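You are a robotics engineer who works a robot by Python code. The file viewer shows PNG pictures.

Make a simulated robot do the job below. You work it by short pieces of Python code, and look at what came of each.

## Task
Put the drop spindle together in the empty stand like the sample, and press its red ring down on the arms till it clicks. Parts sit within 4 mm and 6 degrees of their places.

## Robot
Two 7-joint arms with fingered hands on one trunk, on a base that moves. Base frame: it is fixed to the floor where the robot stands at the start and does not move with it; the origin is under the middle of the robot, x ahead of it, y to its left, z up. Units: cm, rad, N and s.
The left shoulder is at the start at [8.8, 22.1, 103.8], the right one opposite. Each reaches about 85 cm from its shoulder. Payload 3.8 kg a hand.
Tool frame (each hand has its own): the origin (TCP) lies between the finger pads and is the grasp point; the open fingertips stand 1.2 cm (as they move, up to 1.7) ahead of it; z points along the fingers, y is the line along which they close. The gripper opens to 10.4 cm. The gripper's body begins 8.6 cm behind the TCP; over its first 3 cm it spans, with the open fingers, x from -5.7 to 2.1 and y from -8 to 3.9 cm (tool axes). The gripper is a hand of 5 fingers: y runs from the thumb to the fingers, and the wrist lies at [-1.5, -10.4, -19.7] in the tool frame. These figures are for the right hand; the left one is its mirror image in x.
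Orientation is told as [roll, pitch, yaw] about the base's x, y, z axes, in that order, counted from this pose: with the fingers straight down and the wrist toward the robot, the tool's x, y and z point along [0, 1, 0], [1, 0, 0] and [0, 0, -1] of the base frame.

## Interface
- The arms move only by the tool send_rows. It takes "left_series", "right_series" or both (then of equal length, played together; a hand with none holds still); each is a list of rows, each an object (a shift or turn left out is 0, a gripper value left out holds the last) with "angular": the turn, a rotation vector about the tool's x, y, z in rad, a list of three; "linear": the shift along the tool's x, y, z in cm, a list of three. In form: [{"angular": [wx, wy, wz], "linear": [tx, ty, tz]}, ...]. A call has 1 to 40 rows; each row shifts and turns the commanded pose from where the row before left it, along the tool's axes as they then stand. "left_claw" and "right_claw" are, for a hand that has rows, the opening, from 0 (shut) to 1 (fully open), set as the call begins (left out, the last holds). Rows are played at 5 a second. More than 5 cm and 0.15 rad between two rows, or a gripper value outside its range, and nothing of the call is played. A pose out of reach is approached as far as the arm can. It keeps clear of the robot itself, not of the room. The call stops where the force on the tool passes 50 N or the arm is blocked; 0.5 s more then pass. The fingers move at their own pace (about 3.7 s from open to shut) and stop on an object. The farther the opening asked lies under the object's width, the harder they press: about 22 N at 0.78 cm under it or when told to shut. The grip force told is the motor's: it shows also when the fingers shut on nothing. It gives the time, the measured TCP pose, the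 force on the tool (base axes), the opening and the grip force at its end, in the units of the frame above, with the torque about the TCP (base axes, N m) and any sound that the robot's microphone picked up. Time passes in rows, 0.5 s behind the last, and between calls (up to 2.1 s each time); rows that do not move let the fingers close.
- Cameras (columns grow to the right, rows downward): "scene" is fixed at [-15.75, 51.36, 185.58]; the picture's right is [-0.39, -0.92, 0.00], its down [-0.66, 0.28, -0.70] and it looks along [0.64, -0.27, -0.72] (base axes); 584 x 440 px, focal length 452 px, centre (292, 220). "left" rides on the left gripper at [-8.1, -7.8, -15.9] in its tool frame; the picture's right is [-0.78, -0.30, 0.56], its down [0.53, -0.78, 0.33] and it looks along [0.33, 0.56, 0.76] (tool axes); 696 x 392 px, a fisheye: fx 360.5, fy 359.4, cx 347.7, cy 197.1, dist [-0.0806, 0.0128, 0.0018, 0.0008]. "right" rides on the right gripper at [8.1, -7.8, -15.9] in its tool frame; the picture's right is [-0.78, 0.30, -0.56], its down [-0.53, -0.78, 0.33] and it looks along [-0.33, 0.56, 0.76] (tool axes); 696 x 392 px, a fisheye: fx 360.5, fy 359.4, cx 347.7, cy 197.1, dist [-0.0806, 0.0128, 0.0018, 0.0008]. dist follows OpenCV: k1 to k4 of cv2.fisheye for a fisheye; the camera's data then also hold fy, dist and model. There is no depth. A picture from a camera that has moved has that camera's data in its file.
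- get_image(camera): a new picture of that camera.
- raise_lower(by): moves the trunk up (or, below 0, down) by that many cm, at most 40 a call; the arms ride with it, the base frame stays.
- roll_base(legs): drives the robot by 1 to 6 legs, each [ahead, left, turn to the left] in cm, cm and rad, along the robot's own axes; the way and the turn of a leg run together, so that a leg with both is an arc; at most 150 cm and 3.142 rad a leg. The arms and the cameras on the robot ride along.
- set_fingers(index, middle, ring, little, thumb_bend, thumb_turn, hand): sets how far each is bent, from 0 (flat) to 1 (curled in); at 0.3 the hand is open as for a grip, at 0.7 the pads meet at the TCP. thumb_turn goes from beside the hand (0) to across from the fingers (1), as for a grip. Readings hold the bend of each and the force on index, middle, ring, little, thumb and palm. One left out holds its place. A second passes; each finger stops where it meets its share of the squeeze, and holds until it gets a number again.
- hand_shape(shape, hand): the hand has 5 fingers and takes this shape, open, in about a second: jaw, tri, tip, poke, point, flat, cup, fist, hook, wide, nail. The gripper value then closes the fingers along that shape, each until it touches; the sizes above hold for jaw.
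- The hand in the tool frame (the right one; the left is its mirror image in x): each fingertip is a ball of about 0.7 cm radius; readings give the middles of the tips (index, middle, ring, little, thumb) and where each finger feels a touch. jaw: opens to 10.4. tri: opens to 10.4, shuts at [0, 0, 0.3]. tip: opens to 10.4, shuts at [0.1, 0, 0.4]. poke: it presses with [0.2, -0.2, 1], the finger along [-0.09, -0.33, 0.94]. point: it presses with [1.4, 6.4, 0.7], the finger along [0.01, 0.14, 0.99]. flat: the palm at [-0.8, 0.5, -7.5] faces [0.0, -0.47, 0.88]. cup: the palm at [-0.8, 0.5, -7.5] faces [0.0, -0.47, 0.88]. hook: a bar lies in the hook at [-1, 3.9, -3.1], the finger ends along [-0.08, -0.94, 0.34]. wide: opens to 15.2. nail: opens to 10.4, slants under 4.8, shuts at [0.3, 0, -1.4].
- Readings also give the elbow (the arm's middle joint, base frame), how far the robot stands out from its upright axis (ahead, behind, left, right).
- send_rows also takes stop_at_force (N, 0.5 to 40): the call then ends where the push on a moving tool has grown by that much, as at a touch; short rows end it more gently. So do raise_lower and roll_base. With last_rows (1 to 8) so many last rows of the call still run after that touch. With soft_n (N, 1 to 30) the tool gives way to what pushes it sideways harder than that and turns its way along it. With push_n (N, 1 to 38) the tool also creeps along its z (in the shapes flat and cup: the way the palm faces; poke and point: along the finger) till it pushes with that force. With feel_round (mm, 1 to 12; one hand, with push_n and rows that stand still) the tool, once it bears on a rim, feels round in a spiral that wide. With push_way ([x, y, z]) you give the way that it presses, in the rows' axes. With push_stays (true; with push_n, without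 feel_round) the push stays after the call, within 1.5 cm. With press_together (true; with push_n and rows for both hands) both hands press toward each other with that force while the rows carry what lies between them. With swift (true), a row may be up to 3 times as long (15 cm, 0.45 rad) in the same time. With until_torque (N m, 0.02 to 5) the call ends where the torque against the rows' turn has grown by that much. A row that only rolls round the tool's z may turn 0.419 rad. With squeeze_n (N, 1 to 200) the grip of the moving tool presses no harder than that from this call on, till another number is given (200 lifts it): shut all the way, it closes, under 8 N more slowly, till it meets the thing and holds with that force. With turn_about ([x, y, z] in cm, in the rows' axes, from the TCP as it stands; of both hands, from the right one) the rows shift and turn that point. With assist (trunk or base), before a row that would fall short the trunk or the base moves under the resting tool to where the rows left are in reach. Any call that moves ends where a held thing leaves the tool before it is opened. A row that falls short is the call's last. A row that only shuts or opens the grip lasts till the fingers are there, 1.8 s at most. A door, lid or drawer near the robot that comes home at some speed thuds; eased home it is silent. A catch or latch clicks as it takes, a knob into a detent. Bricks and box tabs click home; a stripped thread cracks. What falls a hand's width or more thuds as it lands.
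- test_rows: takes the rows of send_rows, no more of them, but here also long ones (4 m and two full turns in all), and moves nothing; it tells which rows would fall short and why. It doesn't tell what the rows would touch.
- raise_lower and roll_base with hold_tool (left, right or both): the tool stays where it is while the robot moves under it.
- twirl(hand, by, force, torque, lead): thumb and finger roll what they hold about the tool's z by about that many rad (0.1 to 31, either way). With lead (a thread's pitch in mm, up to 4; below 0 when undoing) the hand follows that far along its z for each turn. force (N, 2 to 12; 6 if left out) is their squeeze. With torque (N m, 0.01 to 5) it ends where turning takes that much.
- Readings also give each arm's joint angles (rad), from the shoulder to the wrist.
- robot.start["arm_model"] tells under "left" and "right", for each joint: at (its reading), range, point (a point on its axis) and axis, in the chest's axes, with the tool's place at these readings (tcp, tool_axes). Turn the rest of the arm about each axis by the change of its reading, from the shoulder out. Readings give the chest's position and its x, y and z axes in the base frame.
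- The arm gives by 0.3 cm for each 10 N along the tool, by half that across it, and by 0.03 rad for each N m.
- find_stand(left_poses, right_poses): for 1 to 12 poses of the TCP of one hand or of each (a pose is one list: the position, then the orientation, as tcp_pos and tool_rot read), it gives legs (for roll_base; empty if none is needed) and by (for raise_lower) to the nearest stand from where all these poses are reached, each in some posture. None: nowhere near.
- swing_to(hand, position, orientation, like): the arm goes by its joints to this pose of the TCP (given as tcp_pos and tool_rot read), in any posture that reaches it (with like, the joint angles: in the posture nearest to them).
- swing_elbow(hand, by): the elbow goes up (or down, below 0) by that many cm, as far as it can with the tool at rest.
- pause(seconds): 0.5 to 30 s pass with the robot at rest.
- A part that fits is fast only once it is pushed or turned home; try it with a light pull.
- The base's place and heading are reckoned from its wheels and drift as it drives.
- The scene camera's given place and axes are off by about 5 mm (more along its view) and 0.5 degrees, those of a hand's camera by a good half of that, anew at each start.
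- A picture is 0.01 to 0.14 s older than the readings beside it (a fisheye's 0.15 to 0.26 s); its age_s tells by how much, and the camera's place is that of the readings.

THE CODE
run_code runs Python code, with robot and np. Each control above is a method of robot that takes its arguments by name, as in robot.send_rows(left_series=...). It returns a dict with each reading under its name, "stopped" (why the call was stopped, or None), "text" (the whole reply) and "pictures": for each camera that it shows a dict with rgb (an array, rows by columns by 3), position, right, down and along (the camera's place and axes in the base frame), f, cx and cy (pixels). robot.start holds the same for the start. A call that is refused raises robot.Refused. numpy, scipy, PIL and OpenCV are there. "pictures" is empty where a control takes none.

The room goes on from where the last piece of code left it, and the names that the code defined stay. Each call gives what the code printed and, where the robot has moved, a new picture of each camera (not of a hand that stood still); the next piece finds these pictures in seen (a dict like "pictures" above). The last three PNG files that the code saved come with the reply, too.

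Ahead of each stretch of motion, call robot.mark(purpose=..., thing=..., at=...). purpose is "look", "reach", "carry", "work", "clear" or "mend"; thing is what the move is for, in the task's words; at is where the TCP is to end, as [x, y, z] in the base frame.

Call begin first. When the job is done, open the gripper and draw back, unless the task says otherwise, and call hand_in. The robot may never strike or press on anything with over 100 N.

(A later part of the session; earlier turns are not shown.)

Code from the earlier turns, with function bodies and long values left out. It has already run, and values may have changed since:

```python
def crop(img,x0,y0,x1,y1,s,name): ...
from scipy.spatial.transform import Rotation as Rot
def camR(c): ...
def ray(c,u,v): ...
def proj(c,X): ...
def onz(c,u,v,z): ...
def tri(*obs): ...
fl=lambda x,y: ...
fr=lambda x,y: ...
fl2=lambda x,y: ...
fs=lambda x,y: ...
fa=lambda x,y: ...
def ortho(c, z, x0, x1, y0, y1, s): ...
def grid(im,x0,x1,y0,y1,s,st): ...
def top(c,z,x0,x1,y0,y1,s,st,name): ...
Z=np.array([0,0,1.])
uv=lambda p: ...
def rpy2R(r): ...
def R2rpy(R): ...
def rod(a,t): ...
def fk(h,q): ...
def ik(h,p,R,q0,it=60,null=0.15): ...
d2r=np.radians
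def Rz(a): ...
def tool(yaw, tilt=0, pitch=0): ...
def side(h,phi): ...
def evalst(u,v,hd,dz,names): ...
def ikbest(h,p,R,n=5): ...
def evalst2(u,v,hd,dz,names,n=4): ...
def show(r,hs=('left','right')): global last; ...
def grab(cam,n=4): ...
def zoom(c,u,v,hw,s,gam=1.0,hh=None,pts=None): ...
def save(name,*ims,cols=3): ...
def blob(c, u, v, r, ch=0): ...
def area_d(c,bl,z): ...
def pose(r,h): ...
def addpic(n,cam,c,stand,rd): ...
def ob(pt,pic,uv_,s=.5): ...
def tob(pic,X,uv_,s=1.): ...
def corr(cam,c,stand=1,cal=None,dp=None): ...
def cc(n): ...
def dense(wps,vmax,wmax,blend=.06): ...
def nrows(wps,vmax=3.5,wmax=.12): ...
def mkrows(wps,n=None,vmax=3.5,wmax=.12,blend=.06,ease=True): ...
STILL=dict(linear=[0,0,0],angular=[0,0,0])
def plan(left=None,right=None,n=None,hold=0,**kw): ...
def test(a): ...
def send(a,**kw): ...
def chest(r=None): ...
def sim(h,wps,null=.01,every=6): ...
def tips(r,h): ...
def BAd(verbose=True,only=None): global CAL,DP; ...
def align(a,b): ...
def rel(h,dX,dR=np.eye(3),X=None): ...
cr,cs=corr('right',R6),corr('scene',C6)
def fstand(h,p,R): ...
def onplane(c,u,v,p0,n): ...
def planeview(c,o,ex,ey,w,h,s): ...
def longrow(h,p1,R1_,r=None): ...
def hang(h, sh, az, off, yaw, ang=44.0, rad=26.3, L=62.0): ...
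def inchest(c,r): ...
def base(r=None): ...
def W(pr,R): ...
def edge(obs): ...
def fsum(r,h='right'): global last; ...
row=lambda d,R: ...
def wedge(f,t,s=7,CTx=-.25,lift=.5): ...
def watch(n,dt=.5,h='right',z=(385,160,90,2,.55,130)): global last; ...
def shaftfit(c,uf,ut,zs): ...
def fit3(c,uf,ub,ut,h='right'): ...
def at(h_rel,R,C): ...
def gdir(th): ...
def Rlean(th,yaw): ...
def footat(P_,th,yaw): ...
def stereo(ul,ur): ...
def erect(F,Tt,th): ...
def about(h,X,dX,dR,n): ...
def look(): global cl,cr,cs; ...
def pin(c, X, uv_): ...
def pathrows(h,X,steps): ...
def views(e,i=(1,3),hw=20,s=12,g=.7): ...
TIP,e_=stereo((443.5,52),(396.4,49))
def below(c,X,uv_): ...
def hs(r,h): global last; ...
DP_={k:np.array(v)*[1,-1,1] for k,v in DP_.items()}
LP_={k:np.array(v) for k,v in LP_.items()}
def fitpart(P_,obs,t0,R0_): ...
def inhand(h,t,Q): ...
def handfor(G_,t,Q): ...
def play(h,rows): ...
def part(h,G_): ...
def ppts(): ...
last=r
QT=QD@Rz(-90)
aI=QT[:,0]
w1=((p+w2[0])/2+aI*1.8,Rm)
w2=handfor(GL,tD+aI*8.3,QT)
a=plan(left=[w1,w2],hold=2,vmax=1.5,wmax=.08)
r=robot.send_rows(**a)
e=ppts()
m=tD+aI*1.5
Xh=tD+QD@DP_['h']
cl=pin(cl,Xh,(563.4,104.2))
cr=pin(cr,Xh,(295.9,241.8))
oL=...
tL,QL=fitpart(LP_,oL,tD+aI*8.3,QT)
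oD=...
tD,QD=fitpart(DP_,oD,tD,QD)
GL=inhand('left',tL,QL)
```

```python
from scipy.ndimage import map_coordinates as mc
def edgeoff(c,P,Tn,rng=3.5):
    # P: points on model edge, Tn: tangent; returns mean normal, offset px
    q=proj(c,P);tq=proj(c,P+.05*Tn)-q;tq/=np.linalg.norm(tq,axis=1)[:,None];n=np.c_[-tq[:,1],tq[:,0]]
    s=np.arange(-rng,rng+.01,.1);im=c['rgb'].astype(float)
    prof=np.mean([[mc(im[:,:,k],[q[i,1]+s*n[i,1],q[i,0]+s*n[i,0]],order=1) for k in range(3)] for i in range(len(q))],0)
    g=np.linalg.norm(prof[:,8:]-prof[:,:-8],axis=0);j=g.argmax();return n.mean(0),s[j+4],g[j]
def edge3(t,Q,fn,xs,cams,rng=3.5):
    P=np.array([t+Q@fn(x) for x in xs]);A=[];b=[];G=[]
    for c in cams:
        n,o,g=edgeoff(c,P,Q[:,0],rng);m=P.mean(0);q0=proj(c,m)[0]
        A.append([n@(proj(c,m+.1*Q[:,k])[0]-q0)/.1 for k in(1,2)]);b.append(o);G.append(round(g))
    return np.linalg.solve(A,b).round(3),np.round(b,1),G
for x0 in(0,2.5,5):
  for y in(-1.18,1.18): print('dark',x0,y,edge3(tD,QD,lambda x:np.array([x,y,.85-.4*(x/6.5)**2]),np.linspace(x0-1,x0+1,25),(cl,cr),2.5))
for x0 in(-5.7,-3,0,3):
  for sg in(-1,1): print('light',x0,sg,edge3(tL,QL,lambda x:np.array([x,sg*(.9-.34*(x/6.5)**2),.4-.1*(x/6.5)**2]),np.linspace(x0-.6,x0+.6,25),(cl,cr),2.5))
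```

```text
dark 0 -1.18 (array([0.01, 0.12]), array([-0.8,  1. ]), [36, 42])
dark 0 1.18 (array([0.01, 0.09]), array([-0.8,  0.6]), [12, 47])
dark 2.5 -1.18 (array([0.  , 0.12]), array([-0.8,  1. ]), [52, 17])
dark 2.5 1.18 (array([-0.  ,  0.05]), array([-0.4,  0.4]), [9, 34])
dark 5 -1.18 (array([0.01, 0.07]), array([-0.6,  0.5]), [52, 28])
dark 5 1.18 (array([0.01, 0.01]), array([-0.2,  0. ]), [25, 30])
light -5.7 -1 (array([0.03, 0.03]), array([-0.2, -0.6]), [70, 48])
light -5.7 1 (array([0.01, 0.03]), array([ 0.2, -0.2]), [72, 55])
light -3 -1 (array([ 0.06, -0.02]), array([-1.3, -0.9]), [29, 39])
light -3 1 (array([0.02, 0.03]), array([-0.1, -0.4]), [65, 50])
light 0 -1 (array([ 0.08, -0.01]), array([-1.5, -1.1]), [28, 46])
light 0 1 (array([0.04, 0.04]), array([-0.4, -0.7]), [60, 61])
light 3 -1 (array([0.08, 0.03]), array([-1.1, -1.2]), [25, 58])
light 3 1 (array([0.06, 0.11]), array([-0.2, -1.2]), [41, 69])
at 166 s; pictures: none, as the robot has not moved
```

```python
tD=tD+QD@np.array([0,.005,.108]);QD=QD@Rot.from_euler('xyz',[-1.1,.75,0],degrees=True).as_matrix()
tL=tL+QL@np.array([0,.055,.03]);QL=QL@Rot.from_euler('xyz',[1.5,0,.3],degrees=True).as_matrix()
GL=inhand('left',tL,QL);GD=inhand('right',tD,QD)
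QT=QD@Rz(-90);aI=QT[:,0]
nose=tL+QL@np.array([-6.5,0,0]);print((nose-tD)@QD,Rot.from_matrix(QT.T@QL).as_euler('xyz',degrees=True),Rot.from_matrix(QD).as_euler('xyz',degrees=True))
dR=QT@QL.T;rv=Rot.from_matrix(dR).as_rotvec()
tg=lambda d:tD+aI*d+Z*.05-nose
steps=[(tg(1.6)*f,Rot.from_rotvec(rv*f).as_matrix()) for f in(.35,.7,1)]+[(tg(d),dR) for d in(1.35,1.1,.8,.45,.1,-.2)]
rows=pathrows('left',nose,steps)+[STILL]*2
robot.mark(purpose='work',thing='light arm into the slot of the dark arm',at=[float(v) for v in play('left',rows)[-1][0]])
r=robot.send_rows(left_series=rows,stop_at_force=2);hs(r,'left');hs(r,'right')
look();e=ppts();m=tD+aI*1.0
save('a.png',zoom(cl,*proj(cl,m)[0],40,8,.7),zoom(cr,*proj(cr,m)[0],40,8,.7),cols=2);save('b.png',cr['rgb'])
```

```text
[ 0.35 -1.87 -0.08] [ 0.3  -2.13 -2.35] [  0.99   2.9  145.98]
left 168.8 None w 0.94 F [6.0, 0.0, 0.0, 0.0, 5.9, 0.0] tips [-0.29, 1.05, -1.3] [-0.12, -1.41, -1.57] touch [[-0.18, 0.56, -1.18], [-0.24, -0.85, -1.39]] force [-0.04, -0.02, 0.07] z [88.33 88.38] 
right 168.8 None w 1.67 F [9.7, 0.0, 0.0, 0.0, 9.8, 0.0] tips [0.0, 1.69, 0.48] [0.06, -1.74, 0.27] touch [[0.01, 1.14, 0.42], [0.0, -1.21, 0.3]] force [-0.13, -0.27, 0.13] z [88.54 88.76]
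at 169 s; pictures: scene, left, a.png, b.png
```

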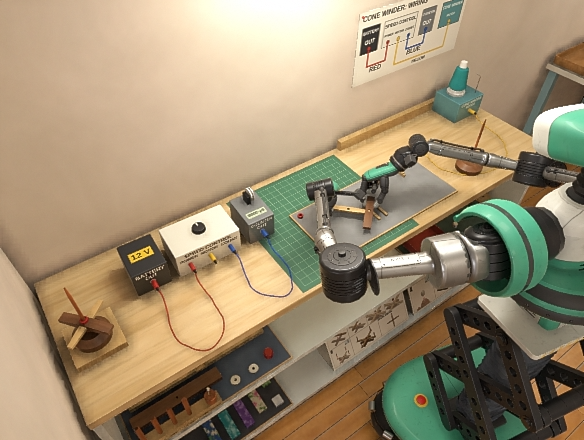

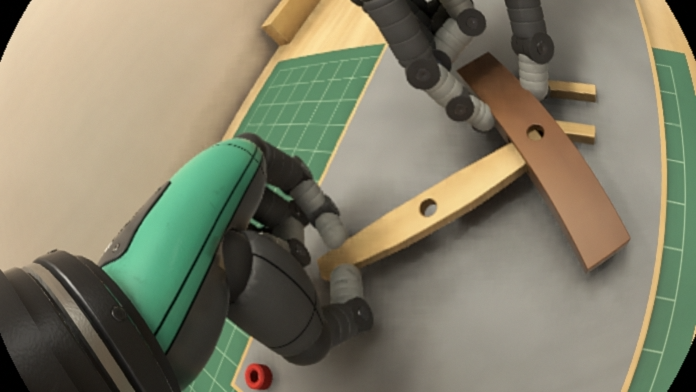

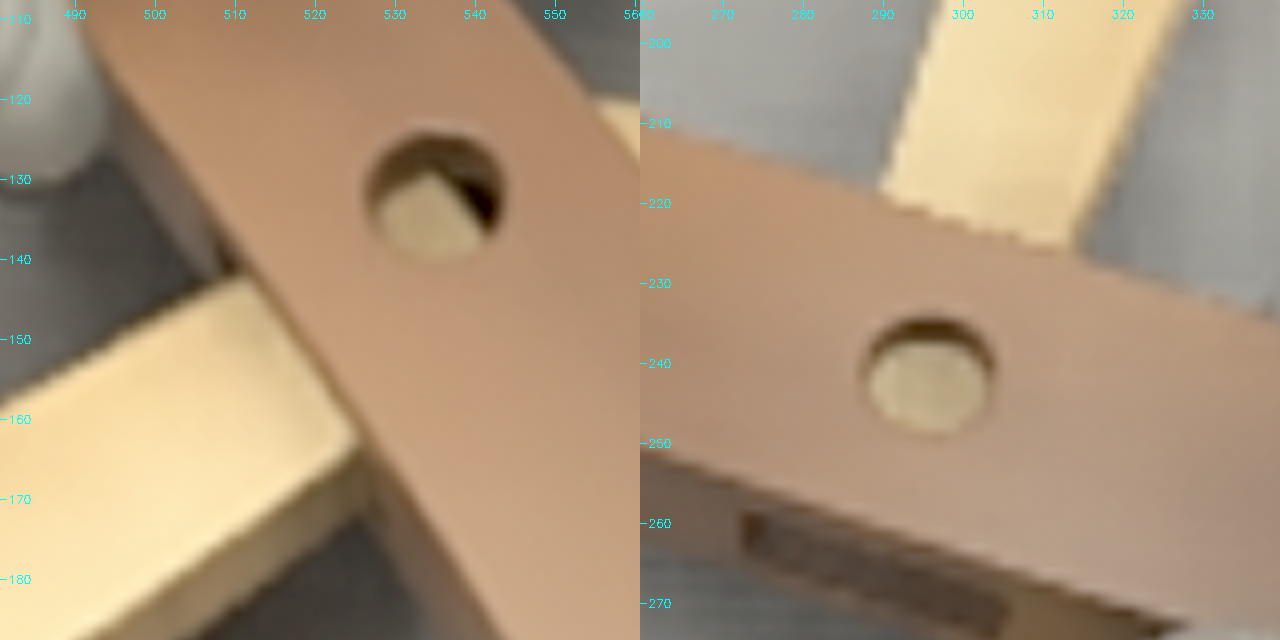

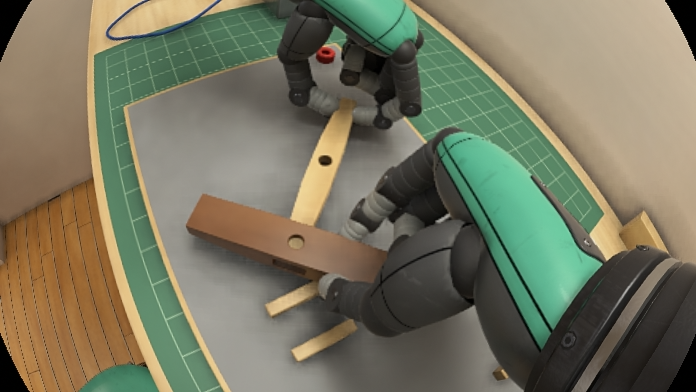

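```python
Xh=tD+QD@DP_['h']
cl=pin(cl,Xh,(535,132.2));cr=pin(cr,Xh,(295.6,241.4))
save('a.png',zoom(cl,440,70,80,4,.6),zoom(cr,400,190,80,4,.6),zoom(cl,290,190,80,4,.6),zoom(cr,370,70,80,4,.6),cols=2)
save('b.png',zoom(cl,429,208,20,10),zoom(cr,325,160,20,10),zoom(cs,362,190,35,10,.7))
```

```text
at 169 s; pictures: a.png, b.png
```

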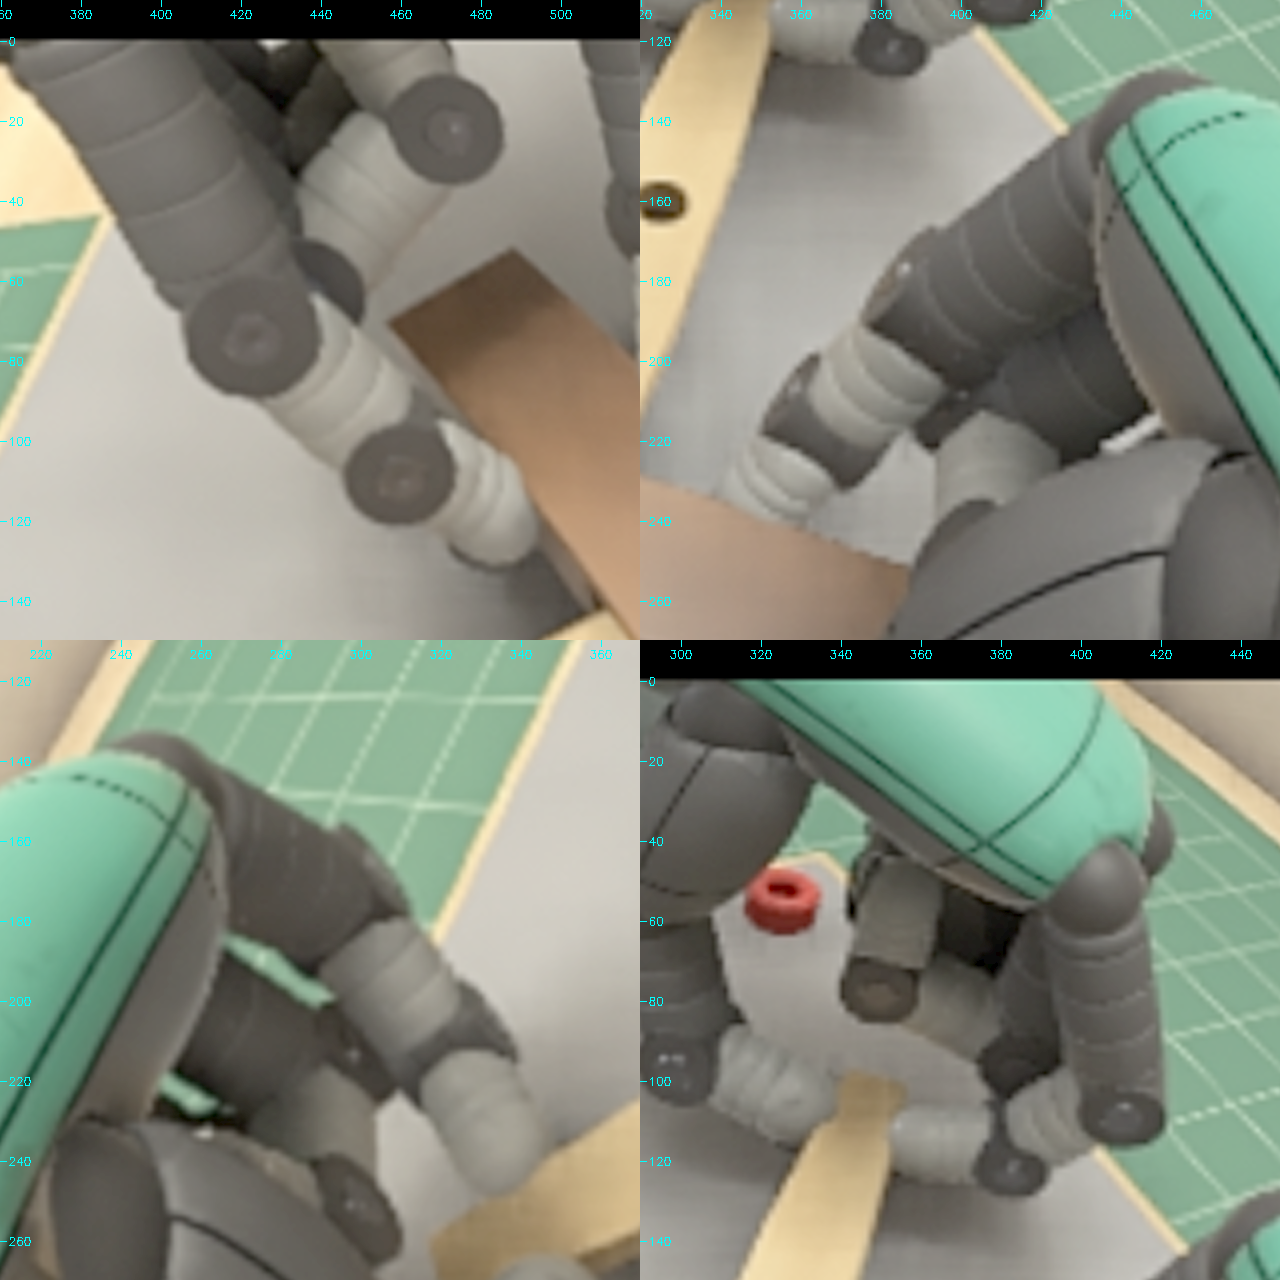

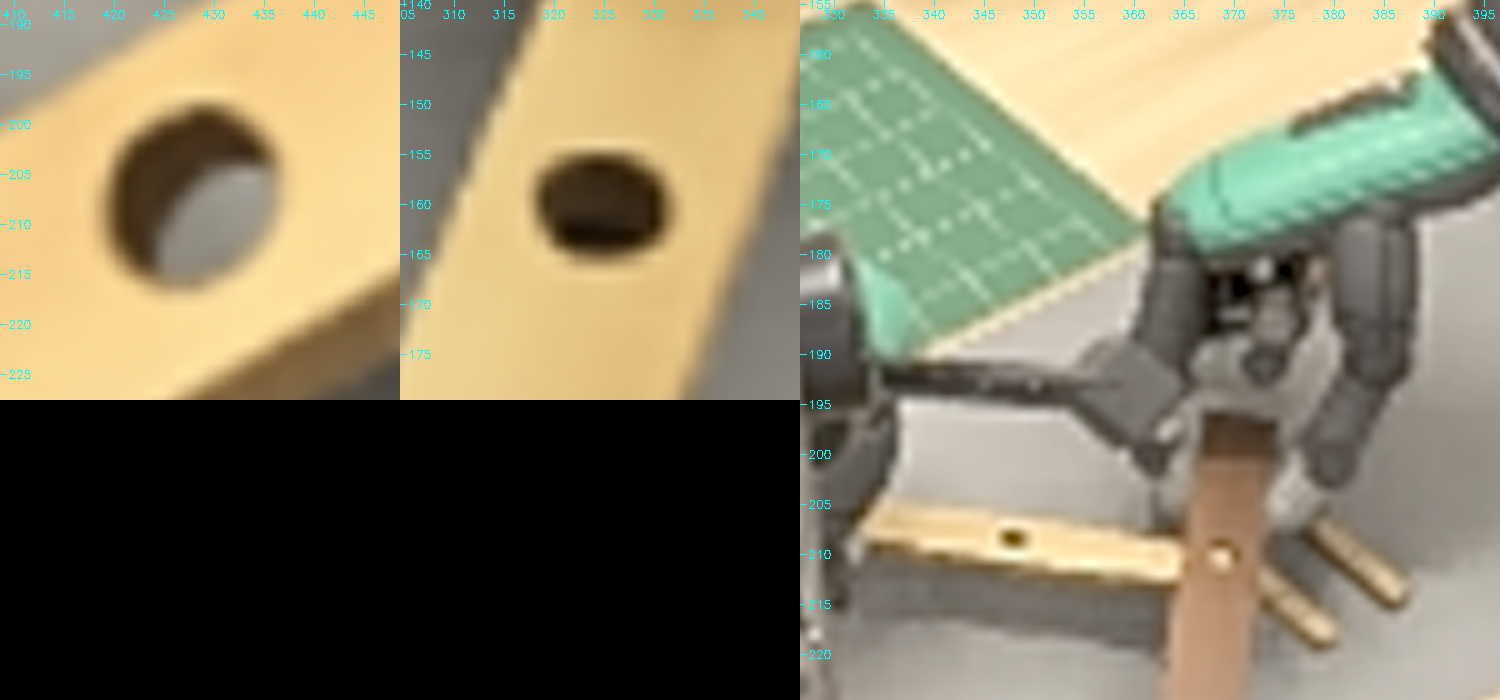

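```python
for n_,ul,ur in(('hole',(427.7,207.3),(324.8,160.2)),('R dip',(459.5,109),(357,208)),('R pip',(421.5,73.5),(384,179)),('L dip',(332,205),(382.5,122)),('L pip',(304,167),(410.5,109)),('L mcp',(250,150),(404,52))):
    X,er=stereo(ul,ur);print(n_,(X-tD)@QD,er)
print('cams',(cl['position']-tD)@QD,(cr['position']-tD)@QD)
for h in('left','right'):
    p,R=pose(last,h);print(h,'wrist',(p+R@np.array([1.5 if h=='left' else -1.5,-10.4,-19.7])-tD)@QD)
```

```text
hole [ 0.13 -6.23  0.43] [0.01, 0.01]
R dip [-2.63 -2.48  1.88] [0.02, 0.02]
R pip [-3.51 -3.07  4.22] [0.06, 0.06]
L dip [ -2.73 -10.75   0.81] [0.02, 0.02]
L pip [ -4.28 -10.68   2.79] [0.0, 0.0]
L mcp [ -2.74 -10.68   6.99] [0.03, 0.03]
cams [ 8.25 -3.8  14.93] [-2.34  8.18 18.01]
left wrist [ 11.11 -13.74  18.  ]
right wrist [-12.6   11.14  17.1 ]
at 169 s; pictures: none, as the robot has not moved
```

```python
steps=[(QD@np.array([-.13*min(1,d/2),d,-.02*min(1,d/2)]),np.eye(3)) for d in list(np.arange(.5,5.6,.5))+[5.85,6.1,6.23]]
rows=pathrows('left',tD,steps)+[STILL]*2
robot.mark(purpose='work',thing='light arm through the slot till the holes line up',at=[float(v) for v in play('left',rows)[-1][0]])
r=robot.send_rows(left_series=rows,stop_at_force=2.5);hs(r,'left');hs(r,'right')
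look();m=tD+QD@DP_['h']
save('a.png',zoom(cl,*proj(cl,m)[0],20,14,.7),zoom(cr,*proj(cr,m)[0],20,14,.7),cols=2);save('b.png',cr['rgb'])
```

```text
left 172.2 None w 0.94 F [6.0, 0.1, 0.0, 0.0, 5.9, 0.1] tips [-0.29, 1.05, -1.3] [-0.12, -1.41, -1.57] touch [[-0.2, 0.59, -1.26], [-0.15, -0.85, -1.45]] force [0.21, -0.22, -0.08] z [88.27 88.32] 
right 172.2 None w 1.67 F [9.6, 0.1, 0.0, 0.1, 9.7, 0.0] tips [0.0, 1.69, 0.48] [0.06, -1.74, 0.27] touch [[0.0, 1.15, 0.29], [-0.01, -1.19, 0.3]] force [-0.24, 0.17, -0.24] z [88.53 88.75]
at 172 s; pictures: scene, left, a.png, b.png
```

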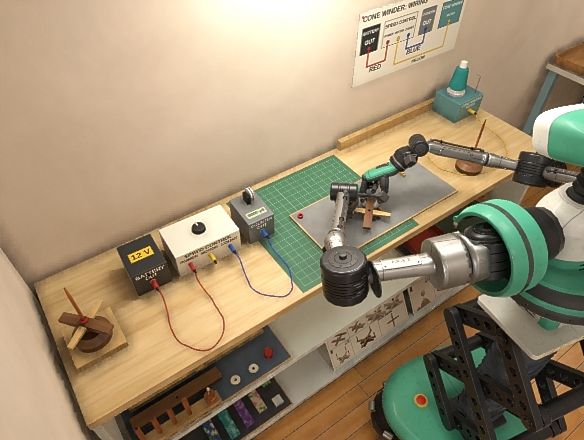

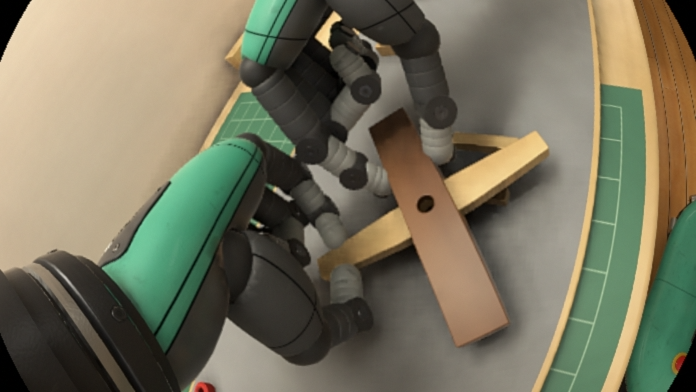

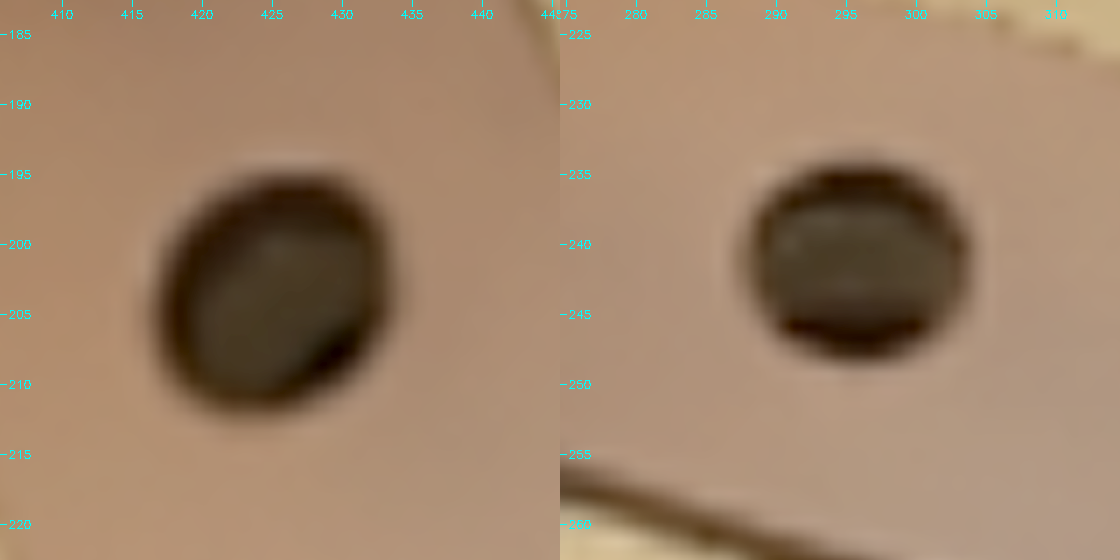

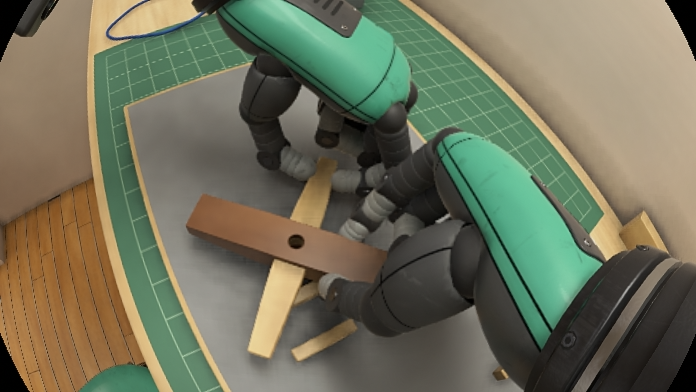

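```python
cl0,cr0=cl,cr
Xh=tD+QD@DP_['h']
c1=pin(cl,Xh,(425.1,203.4));c2=pin(cr,Xh,(295.8,241.3))
save('a.png',zoom(cl,537,143,20,10),zoom(cl,326,268,20,10,.6),zoom(cr,260,352,20,10),zoom(cr,327,163,20,10,.6),zoom(cs,265,217,45,6,.8))
print(proj(c1,tD+QD@np.array([0,0,.4])))
for uv_,z in(((275,232),85.2),((247,245),85.2),((273,207),93.5),((245,219),93.5),((256,192),93.5),((300.3,215.3),86.7)): print(uv_,onz(cs,*uv_,z))
```

```text
[[428.59 207.  ]]
(275, 232) [70.31 20.47 85.2 ]
(247, 245) [68.64 29.89 85.2 ]
(273, 207) [72.57 20.02 93.5 ]
(245, 219) [71.06 29.08 93.5 ]
(256, 192) [80.51 22.43 93.5 ]
(300.3, 215.3) [72.52 11.26 86.7 ]
at 172 s; pictures: a.png
```

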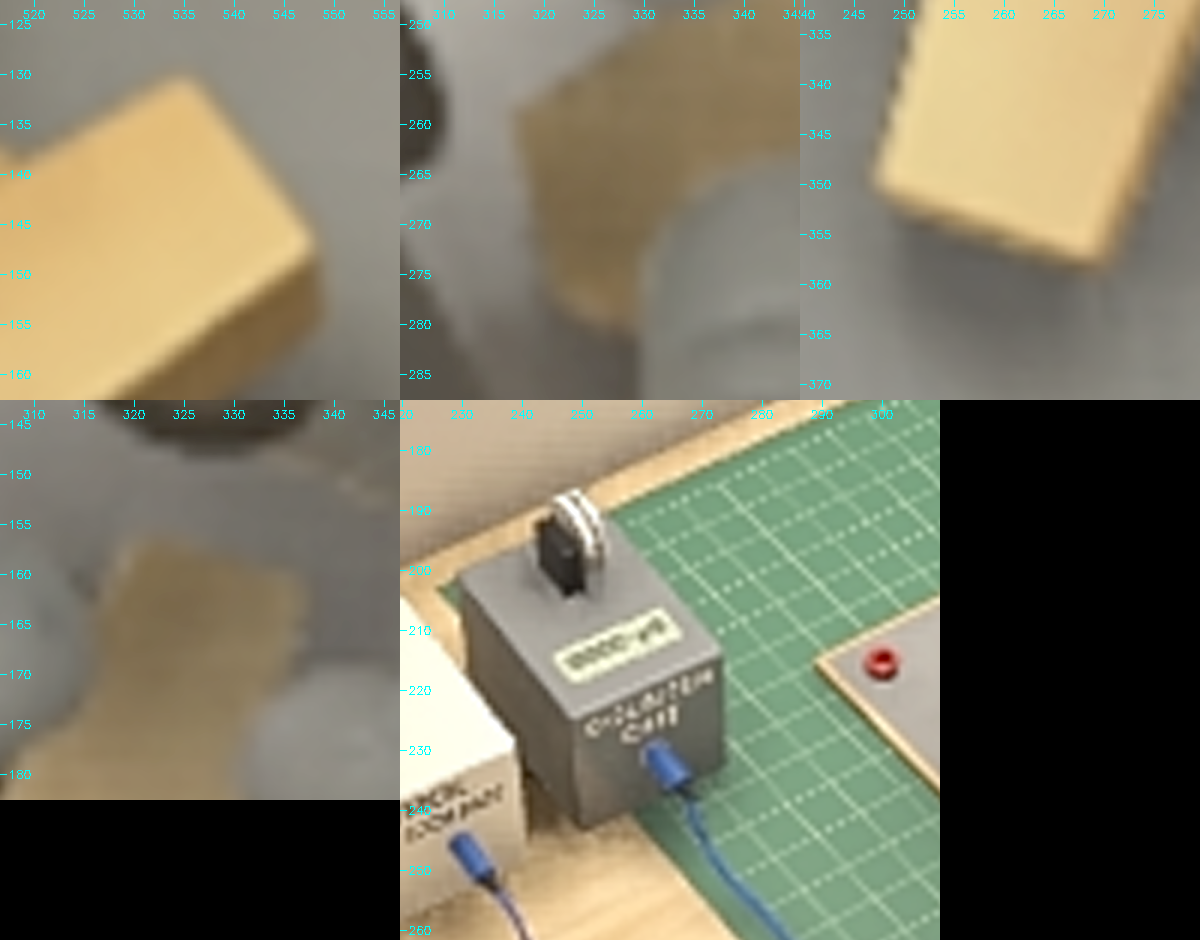

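```python
p,R=pose(last,'left');RG=np.array([72.45,11.15,86.93])
RR=tool(45,-28)
wps=[(p+aI*2.2+Z*1.2,R),(p+aI*5+Z*3.5,Rz(6)@R),(RG+Z*4,RR)]
sim('left',wps);test(plan(left=wps))
TIPn=np.array(TIP)
for yw in(0,):
    print(yw);sim('left',wps+[(RG+[-2,-25,15],tool(20,-28)),(TIPn+Z*2,tool(yw,-28)),(TIPn-Z*12.5,tool(yw,-28))],every=8)
for yw in(-38,0,20):
    print('right',yw);Qe=Rz(yw+90)
    sim('right',[handfor(GD,TIPn+Z*2,Qe),handfor(GD,TIPn-Z*14,Qe)],every=8)
```

```text
6 [ 1.28  1.42 -1.31  1.89  1.51 -0.7   0.02] e0.000 m0.62 elbow [ 33.95  13.32 113.07] wrist [ 60.82  -5.13 108.4 ]
   12 [ 1.26  1.46 -1.3   1.9   1.42 -0.65  0.28] e0.000 m0.61 elbow [ 32.83  13.89 113.54] wrist [ 60.29  -3.55 108.42]
   18 [ 1.24  1.5  -1.3   1.92  1.27 -0.62  0.59] e0.000 m0.59 elbow [ 31.84  14.33 113.92] wrist [ 59.49  -2.56 108.04]
   24 [ 1.22  1.53 -1.3   1.93  1.12 -0.63  0.92] e0.000 m0.58 elbow [ 31.14  14.61 114.21] wrist [ 58.88  -1.92 107.76]
   30 [ 1.2   1.54 -1.29  1.94  0.99 -0.66  1.23] e0.000 m0.57 elbow [ 30.74  14.76 114.39] wrist [ 58.53  -1.55 107.6 ]
   36 [ 1.19  1.55 -1.28  1.94  0.89 -0.73  1.5 ] e0.000 m0.57 elbow [ 30.64  14.79 114.44] wrist [ 58.49  -1.4  107.58]
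   40 [ 1.19  1.54 -1.27  1.94  0.85 -0.79  1.66] e0.000 m0.58 elbow [ 30.74  14.76 114.38] wrist [ 58.65  -1.38 107.64]
every row is in reach
left fingertips at the last pose, as now bent (base frame): [[72.9, 12.1, 92.4], [69.8, 13.4, 95.7], [68.4, 14.5, 95.7], [67.4, 15.4, 95.4], [71.1, 10.5, 92.4]]
0
   8 [ 1.25  1.52 -1.32  1.93  1.15 -0.62  0.85] e0.000 m0.58 elbow [ 31.27  14.56 114.19] wrist [ 58.99  -2.05 107.81]
   16 [ 1.26  1.51 -1.27  2.06  0.87 -0.9   1.66] e0.000 m0.45 elbow [ 31.72  14.39 114.21] wrist [ 57.1   -6.24 110.36]
   24 [ 1.44  1.07 -1.18  2.16  0.96 -1.23  1.59] e0.000 m0.36 elbow [ 42.08   7.26 112.17] wrist [ 54.07 -22.73 118.64]
   32 [ 1.6   0.32 -1.28  1.71  0.9  -1.33  1.62] e0.000 m0.67 elbow [ 50.29 -12.75 113.36] wrist [ 52.74 -44.46 121.88]
   40 [ 1.45  0.01 -1.46  1.35  0.71 -1.06  1.63] e0.000 m0.41 elbow [ 48.18 -21.52 108.42] wrist [ 52.35 -54.19 109.  ]
right -38
   8 [ 1.19  0.46 -1.11  1.78  1.03 -1.08  0.82] e0.000 m0.73 elbow [ 33.03 -71.79 103.11] wrist [ 54.23 -47.82 110.92]
   16 [ 1.17  0.78 -0.98  2.07  0.9  -1.24  1.23] e0.000 m0.44 elbow [ 27.22 -78.73 105.3 ] wrist [ 48.3  -55.6  115.57]
   24 [ 1.19  1.02 -0.85  2.19  0.9  -1.41  1.53] e0.000 m0.33 elbow [ 21.87 -82.73 108.72] wrist [ 44.54 -61.82 120.26]
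   32 [ 1.17  1.17 -0.84  2.19  0.84 -1.48  1.73] e0.000 m0.32 elbow [ 18.08 -84.26 110.41] wrist [ 43.5  -65.75 120.2 ]
   40 [ 0.94  1.21 -0.98  2.17  0.57 -1.23  1.88] e0.000 m0.34 elbow [ 15.84 -84.14 107.92] wrist [ 43.45 -66.19 107.91]
right 0
   8 [ 1.2   0.44 -1.09  1.66  1.22 -1.08  0.52] e0.000 m0.84 elbow [ 33.64 -71.16 103.4 ] wrist [ 56.99 -49.18 110.93]
   16 [ 1.19  0.77 -0.95  1.88  1.26 -1.12  0.69] e0.000 m0.63 elbow [ 27.64 -78.6  105.68] wrist [ 52.77 -59.75 115.58]
   24 [ 1.18  1.05 -0.81  1.93  1.36 -1.14  0.77] e0.000 m0.58 elbow [ 21.22 -83.04 109.  ] wrist [ 49.07 -69.52 120.24]
   32 [ 1.12  1.24 -0.76  1.91  1.4  -1.08  0.8 ] e0.000 m0.61 elbow [ 16.29 -84.7  110.91] wrist [ 46.7  -76.2  120.28]
   40 [ 0.9   1.25 -0.87  1.88  1.28 -0.77  0.78] e0.000 m0.63 elbow [ 14.67 -84.49 108.68] wrist [ 46.66 -76.68 107.91]
right 20
   8 [ 1.21  0.41 -1.07  1.59  1.32 -1.09  0.37] e0.000 m0.81 elbow [ 34.15 -70.49 103.54] wrist [ 58.53 -49.62 110.94]
   16 [ 1.2   0.71 -0.93  1.75  1.43 -1.15  0.41] e0.000 m0.77 elbow [ 28.91 -77.6  105.63] wrist [ 55.64 -61.14 115.6 ]
   24 [ 1.21  0.95 -0.79  1.74  1.58 -1.21  0.36] e0.000 m0.78 elbow [ 23.69 -81.85 108.38] wrist [ 52.89 -72.3  120.26]
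   32 [ 1.16  1.09 -0.73  1.65  1.66 -1.19  0.27] e0.000 m0.81 elbow [ 19.97 -83.56 109.46] wrist [ 50.9  -80.26 120.28]
   40 [ 0.92  1.1  -0.78  1.62  1.65 -0.95  0.12] e0.000 m0.89 elbow [ 18.07 -83.2  106.28] wrist [ 50.87 -80.74 107.91]
at 172 s; pictures: scene
```

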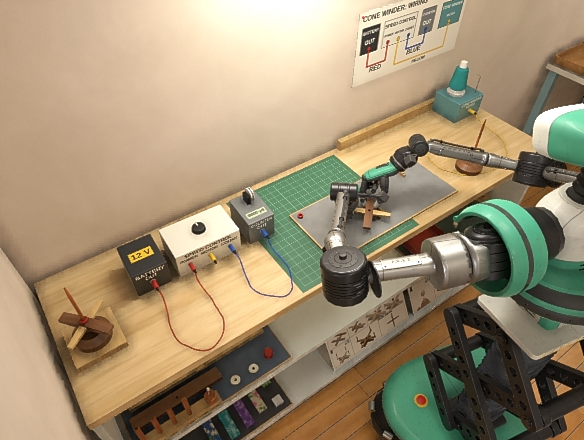

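```python
robot.mark(purpose='clear',thing='light arm',at=[float(v) for v in p])
r=robot.send_rows(left_series=[STILL],left_claw=.24);hs(r,'left');hs(r,'right')
if max(r['left_finger forces'])<.5 and r['left_grip_width']>1.9:
    robot.mark(purpose='reach',thing='red ring',at=[float(v) for v in RG+Z*4])
    r=robot.send_rows(**plan(left=wps,vmax=2.0,wmax=.12));hs(r,'left')
    r=robot.hand_shape(shape='tip',hand='left');hs(r,'left');hs(r,'right')
look();save('b.png',cr['rgb'])
```

```text
left 173.7 None w 2.45 F [0.0, 0.1, 0.0, 0.1, 0.0, 0.1] tips [-0.28, 2.03, -1.26] [-0.18, -1.94, -1.53] touch [] force [-0.03, -0.13, 0.17] z [88.31 88.24] 
right 173.7 None w 1.67 F [9.6, 0.1, 0.0, 0.0, 9.6, 0.0] tips [0.0, 1.69, 0.48] [0.06, -1.74, 0.27] touch [[-0.04, 1.19, 0.34], [0.02, -1.22, 0.33]] force [0.03, -0.14, -0.44] z [88.53 88.75] 
left 177.3 None w 2.45 F [0.0, 0.0, 0.0, 0.1, 0.1, 0.1] tips [-0.17, 2.0, -1.27] [-0.18, -1.94, -1.53] touch [] force [0.0, 0.3, -0.2] z [92.08 92.35] 
left 178.2 None w 9.23 F [0.0, 0.1, 0.0, 0.1, 0.0, 0.0] tips [0.07, 5.55, 0.3] [-0.1, -5.82, 0.2] touch [] force [0.1, 0.7, -0.7] z [90.55 90.8 ] 
right 178.2 None w 1.68 F [9.8, 0.1, 0.1, 0.0, 9.7, 0.1] tips [0.07, 1.73, 0.35] [0.06, -1.74, 0.27] touch [[0.12, 1.22, 0.39], [-0.01, -1.24, 0.24]] force [0.0, 1.2, -0.6] z [88.68 88.75]
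at 178 s; pictures: scene, left, b.png
```

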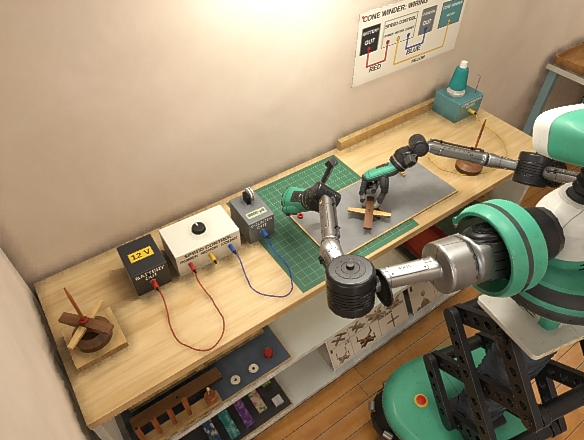

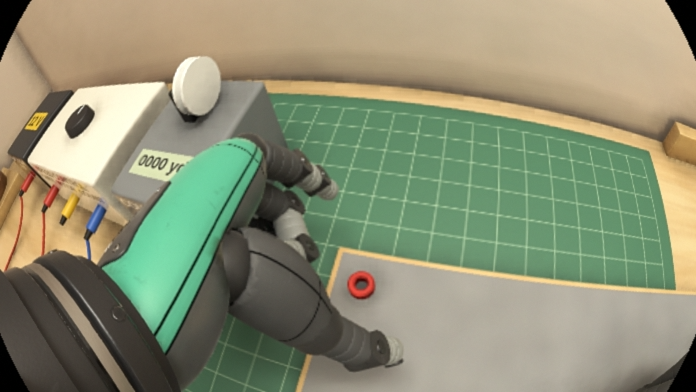

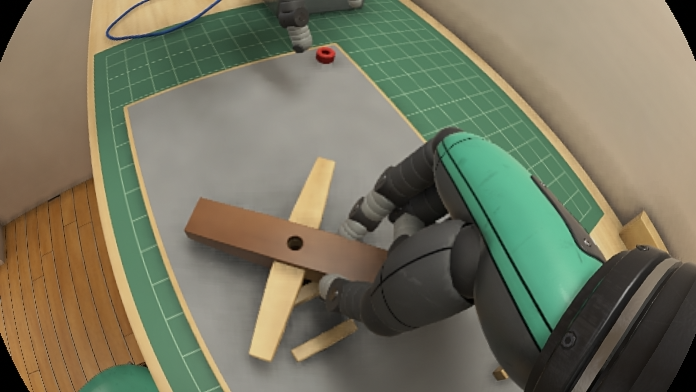

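```python
save('a.png',zoom(cl,361,284,20,14,.8),zoom(cr,326,55,20,14,.8),cols=2)
```

```text
at 178 s; pictures: a.png
```

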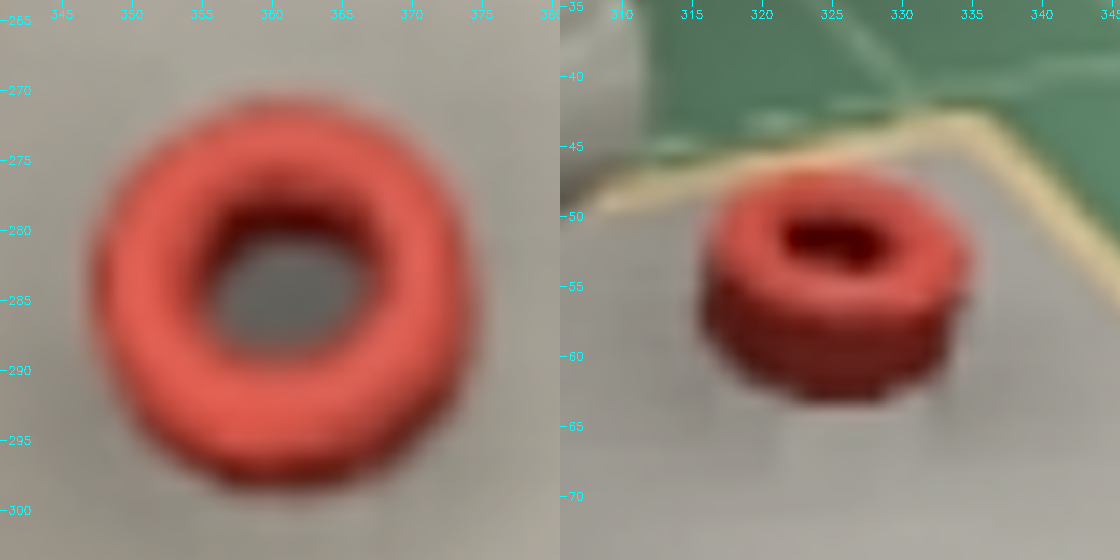

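```python
X,er=stereo((360.7,284.6),(325.1,55.0));print(X,er,onz(cl,360.7,284.6,86.4))
print('OD',27.8/360*np.linalg.norm(X-cl['position']))
RC=onz(cl,360.7,284.6,86.4)
p,R=pose(last,'left')
gt=np.array([-.05,0,.36])
tgt=np.r_[RC[:2],87.5]-R@gt
robot.mark(purpose='reach',thing='red ring',at=[float(v) for v in tgt-Z*.85])
r=robot.send_rows(**plan(left=[(tgt,R)],n=10,hold=2),left_claw=.30);hs(r,'left');hs(r,'right')
look();e=tips(last,'left')[[0,4]];e=np.r_[e,[e.mean(0)],[np.r_[e.mean(0)[:2],86.4]]]
save('a.png',zoom(cl,*proj(cl,RC)[0],60,5,.8,pts=e),zoom(cr,326,45,40,8,.8,pts=e),cols=2)
```

```text
[72.74 11.42 86.41] [0.07, 0.07] [72.81 11.4  86.4 ]
OD 1.867467178116533
left 180.8 None w 2.98 F [0.1, 0.0, 0.0, 0.1, 0.0, 0.0] tips [-0.05, 2.09, 0.4] [-0.04, -2.46, 0.39] touch [] force [-0.06, -0.43, -0.11] z [87.7  87.75] 
right 180.8 None w 1.77 F [9.9, 0.0, 0.0, 0.1, 9.9, 0.1] tips [0.15, 1.58, 0.38] [0.16, -1.73, 0.32] touch [[0.12, 1.25, 0.46], [0.09, -1.22, 0.33]] force [0.27, 0.0, -0.39] z [88.7  88.75]
at 181 s; pictures: scene, left, a.png
```

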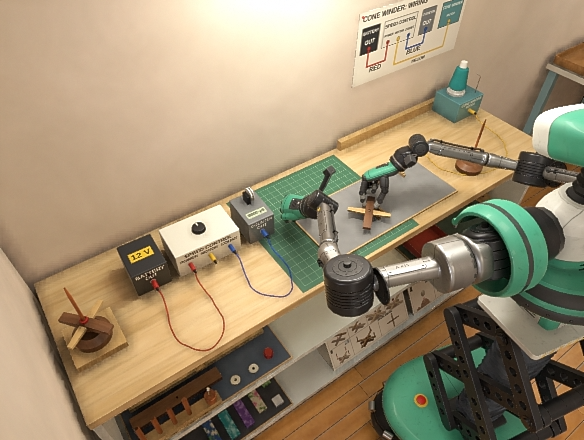

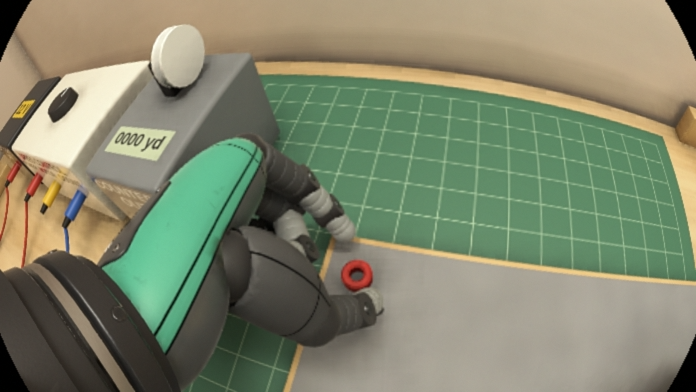

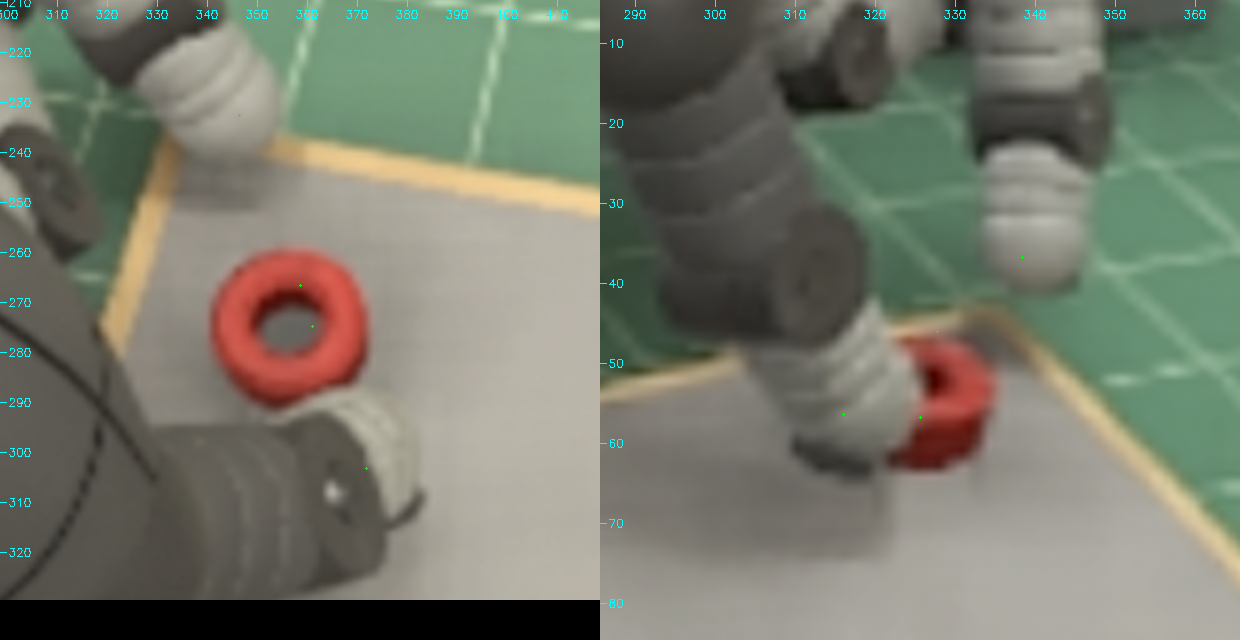

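```python
p,R=pose(last,'left');yh=np.array([np.cos(d2r(45)),np.sin(d2r(45)),0]);xh=np.cross(Z,yh)
d=xh*.16-yh*.25
r=robot.send_rows(left_series=[row(d*.5-Z*.4,R),row(d*.5-Z*.4,R),row(-Z*.25,R),row(-Z*.15,R),STILL,STILL],stop_at_force=2);hs(r,'left')
look();e=tips(last,'left')[[0,4]];e=np.r_[e,[e.mean(0)],[np.r_[e.mean(0)[:2],86.35]]]
save('a.png',zoom(cl,*proj(cl,RC)[0],60,5,.8,pts=e),zoom(cr,326,45,40,8,.8,pts=e),cols=2)
```

```text
left 182.2 stopped in row 4 (left hand): the force on the tool changed by as much as was asked; the commanded pose now lies on the row's line, as far along as the tool got w 3.05 F [0.1, 0.1, 0.0, 0.1, 1.2, 0.0] tips [-0.05, 2.09, 0.4] [-0.04, -2.46, 0.39] touch [[0.51, -2.6, 1.2]] force [-0.2, 1.1, 1.5] z [86.67 86.72]
at 182 s; pictures: scene, left, a.png
```

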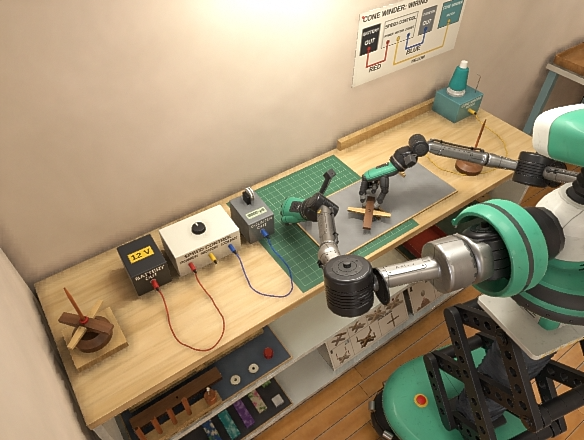

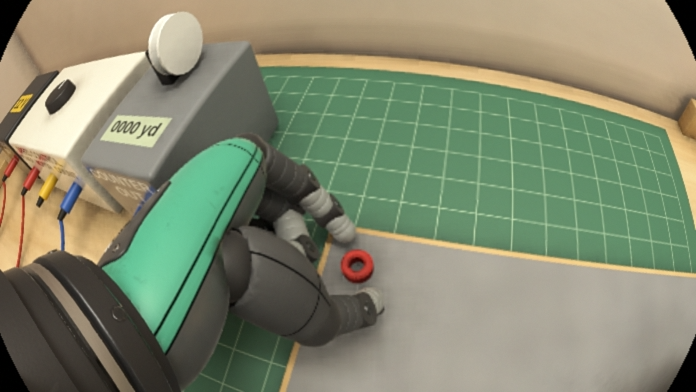

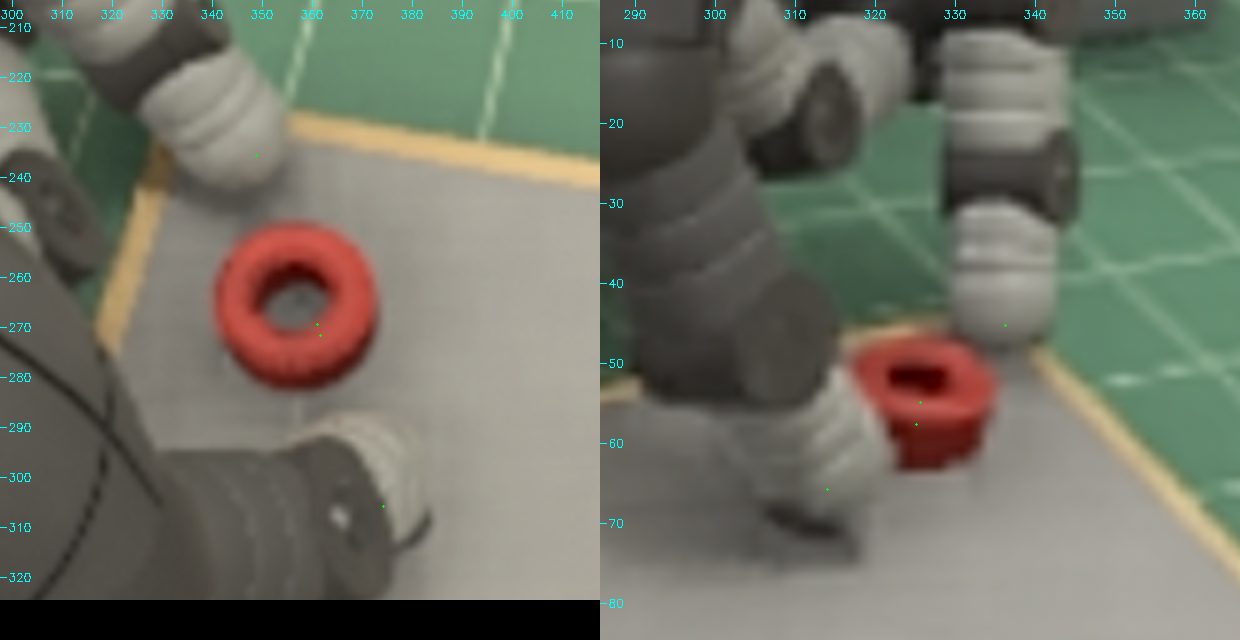

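```python
r=robot.send_rows(left_series=[STILL]*10,left_claw=0,squeeze_n=6,push_n=2);hs(r,'left');hs(r,'right')
def ang(h):
    p,R=pose(last,h)
    for i in(0,4):
        t=last[h+'_touch'][i]
        if t: v=R@(np.array(t)-np.array(last[h+'_fingertips'][i]));print(i,v,np.degrees(np.arcsin(v[2]/np.linalg.norm(v))).round(0))
ang('left')
look();e=tips(last,'left')[[0,4]]
save('a.png',zoom(cl,357,265,45,7,.8,pts=e),zoom(cr,326,45,40,8,.8,pts=e),cols=2)
```

```text
left 186.2 None w 1.28 F [4.6, 0.0, 0.0, 0.0, 5.7, 0.0] tips [-0.02, 1.26, 0.37] [-0.09, -1.56, 0.33] touch [[-0.11, 0.79, 0.36], [0.09, -0.99, 0.53]] force [-0.27, 0.46, 2.51] z [86.67 86.76] 
right 186.2 None w 1.77 F [10.0, 0.1, 0.1, 0.0, 9.9, 0.0] tips [0.15, 1.58, 0.38] [0.16, -1.73, 0.32] touch [[0.07, 1.23, 0.45], [0.08, -1.23, 0.34]] force [0.02, -0.07, -0.34] z [88.7  88.75] 
0 [-0.28 -0.38  0.06] 7.0
4 [ 0.36  0.45 -0.27] -25.0
at 186 s; pictures: scene, left, a.png
```

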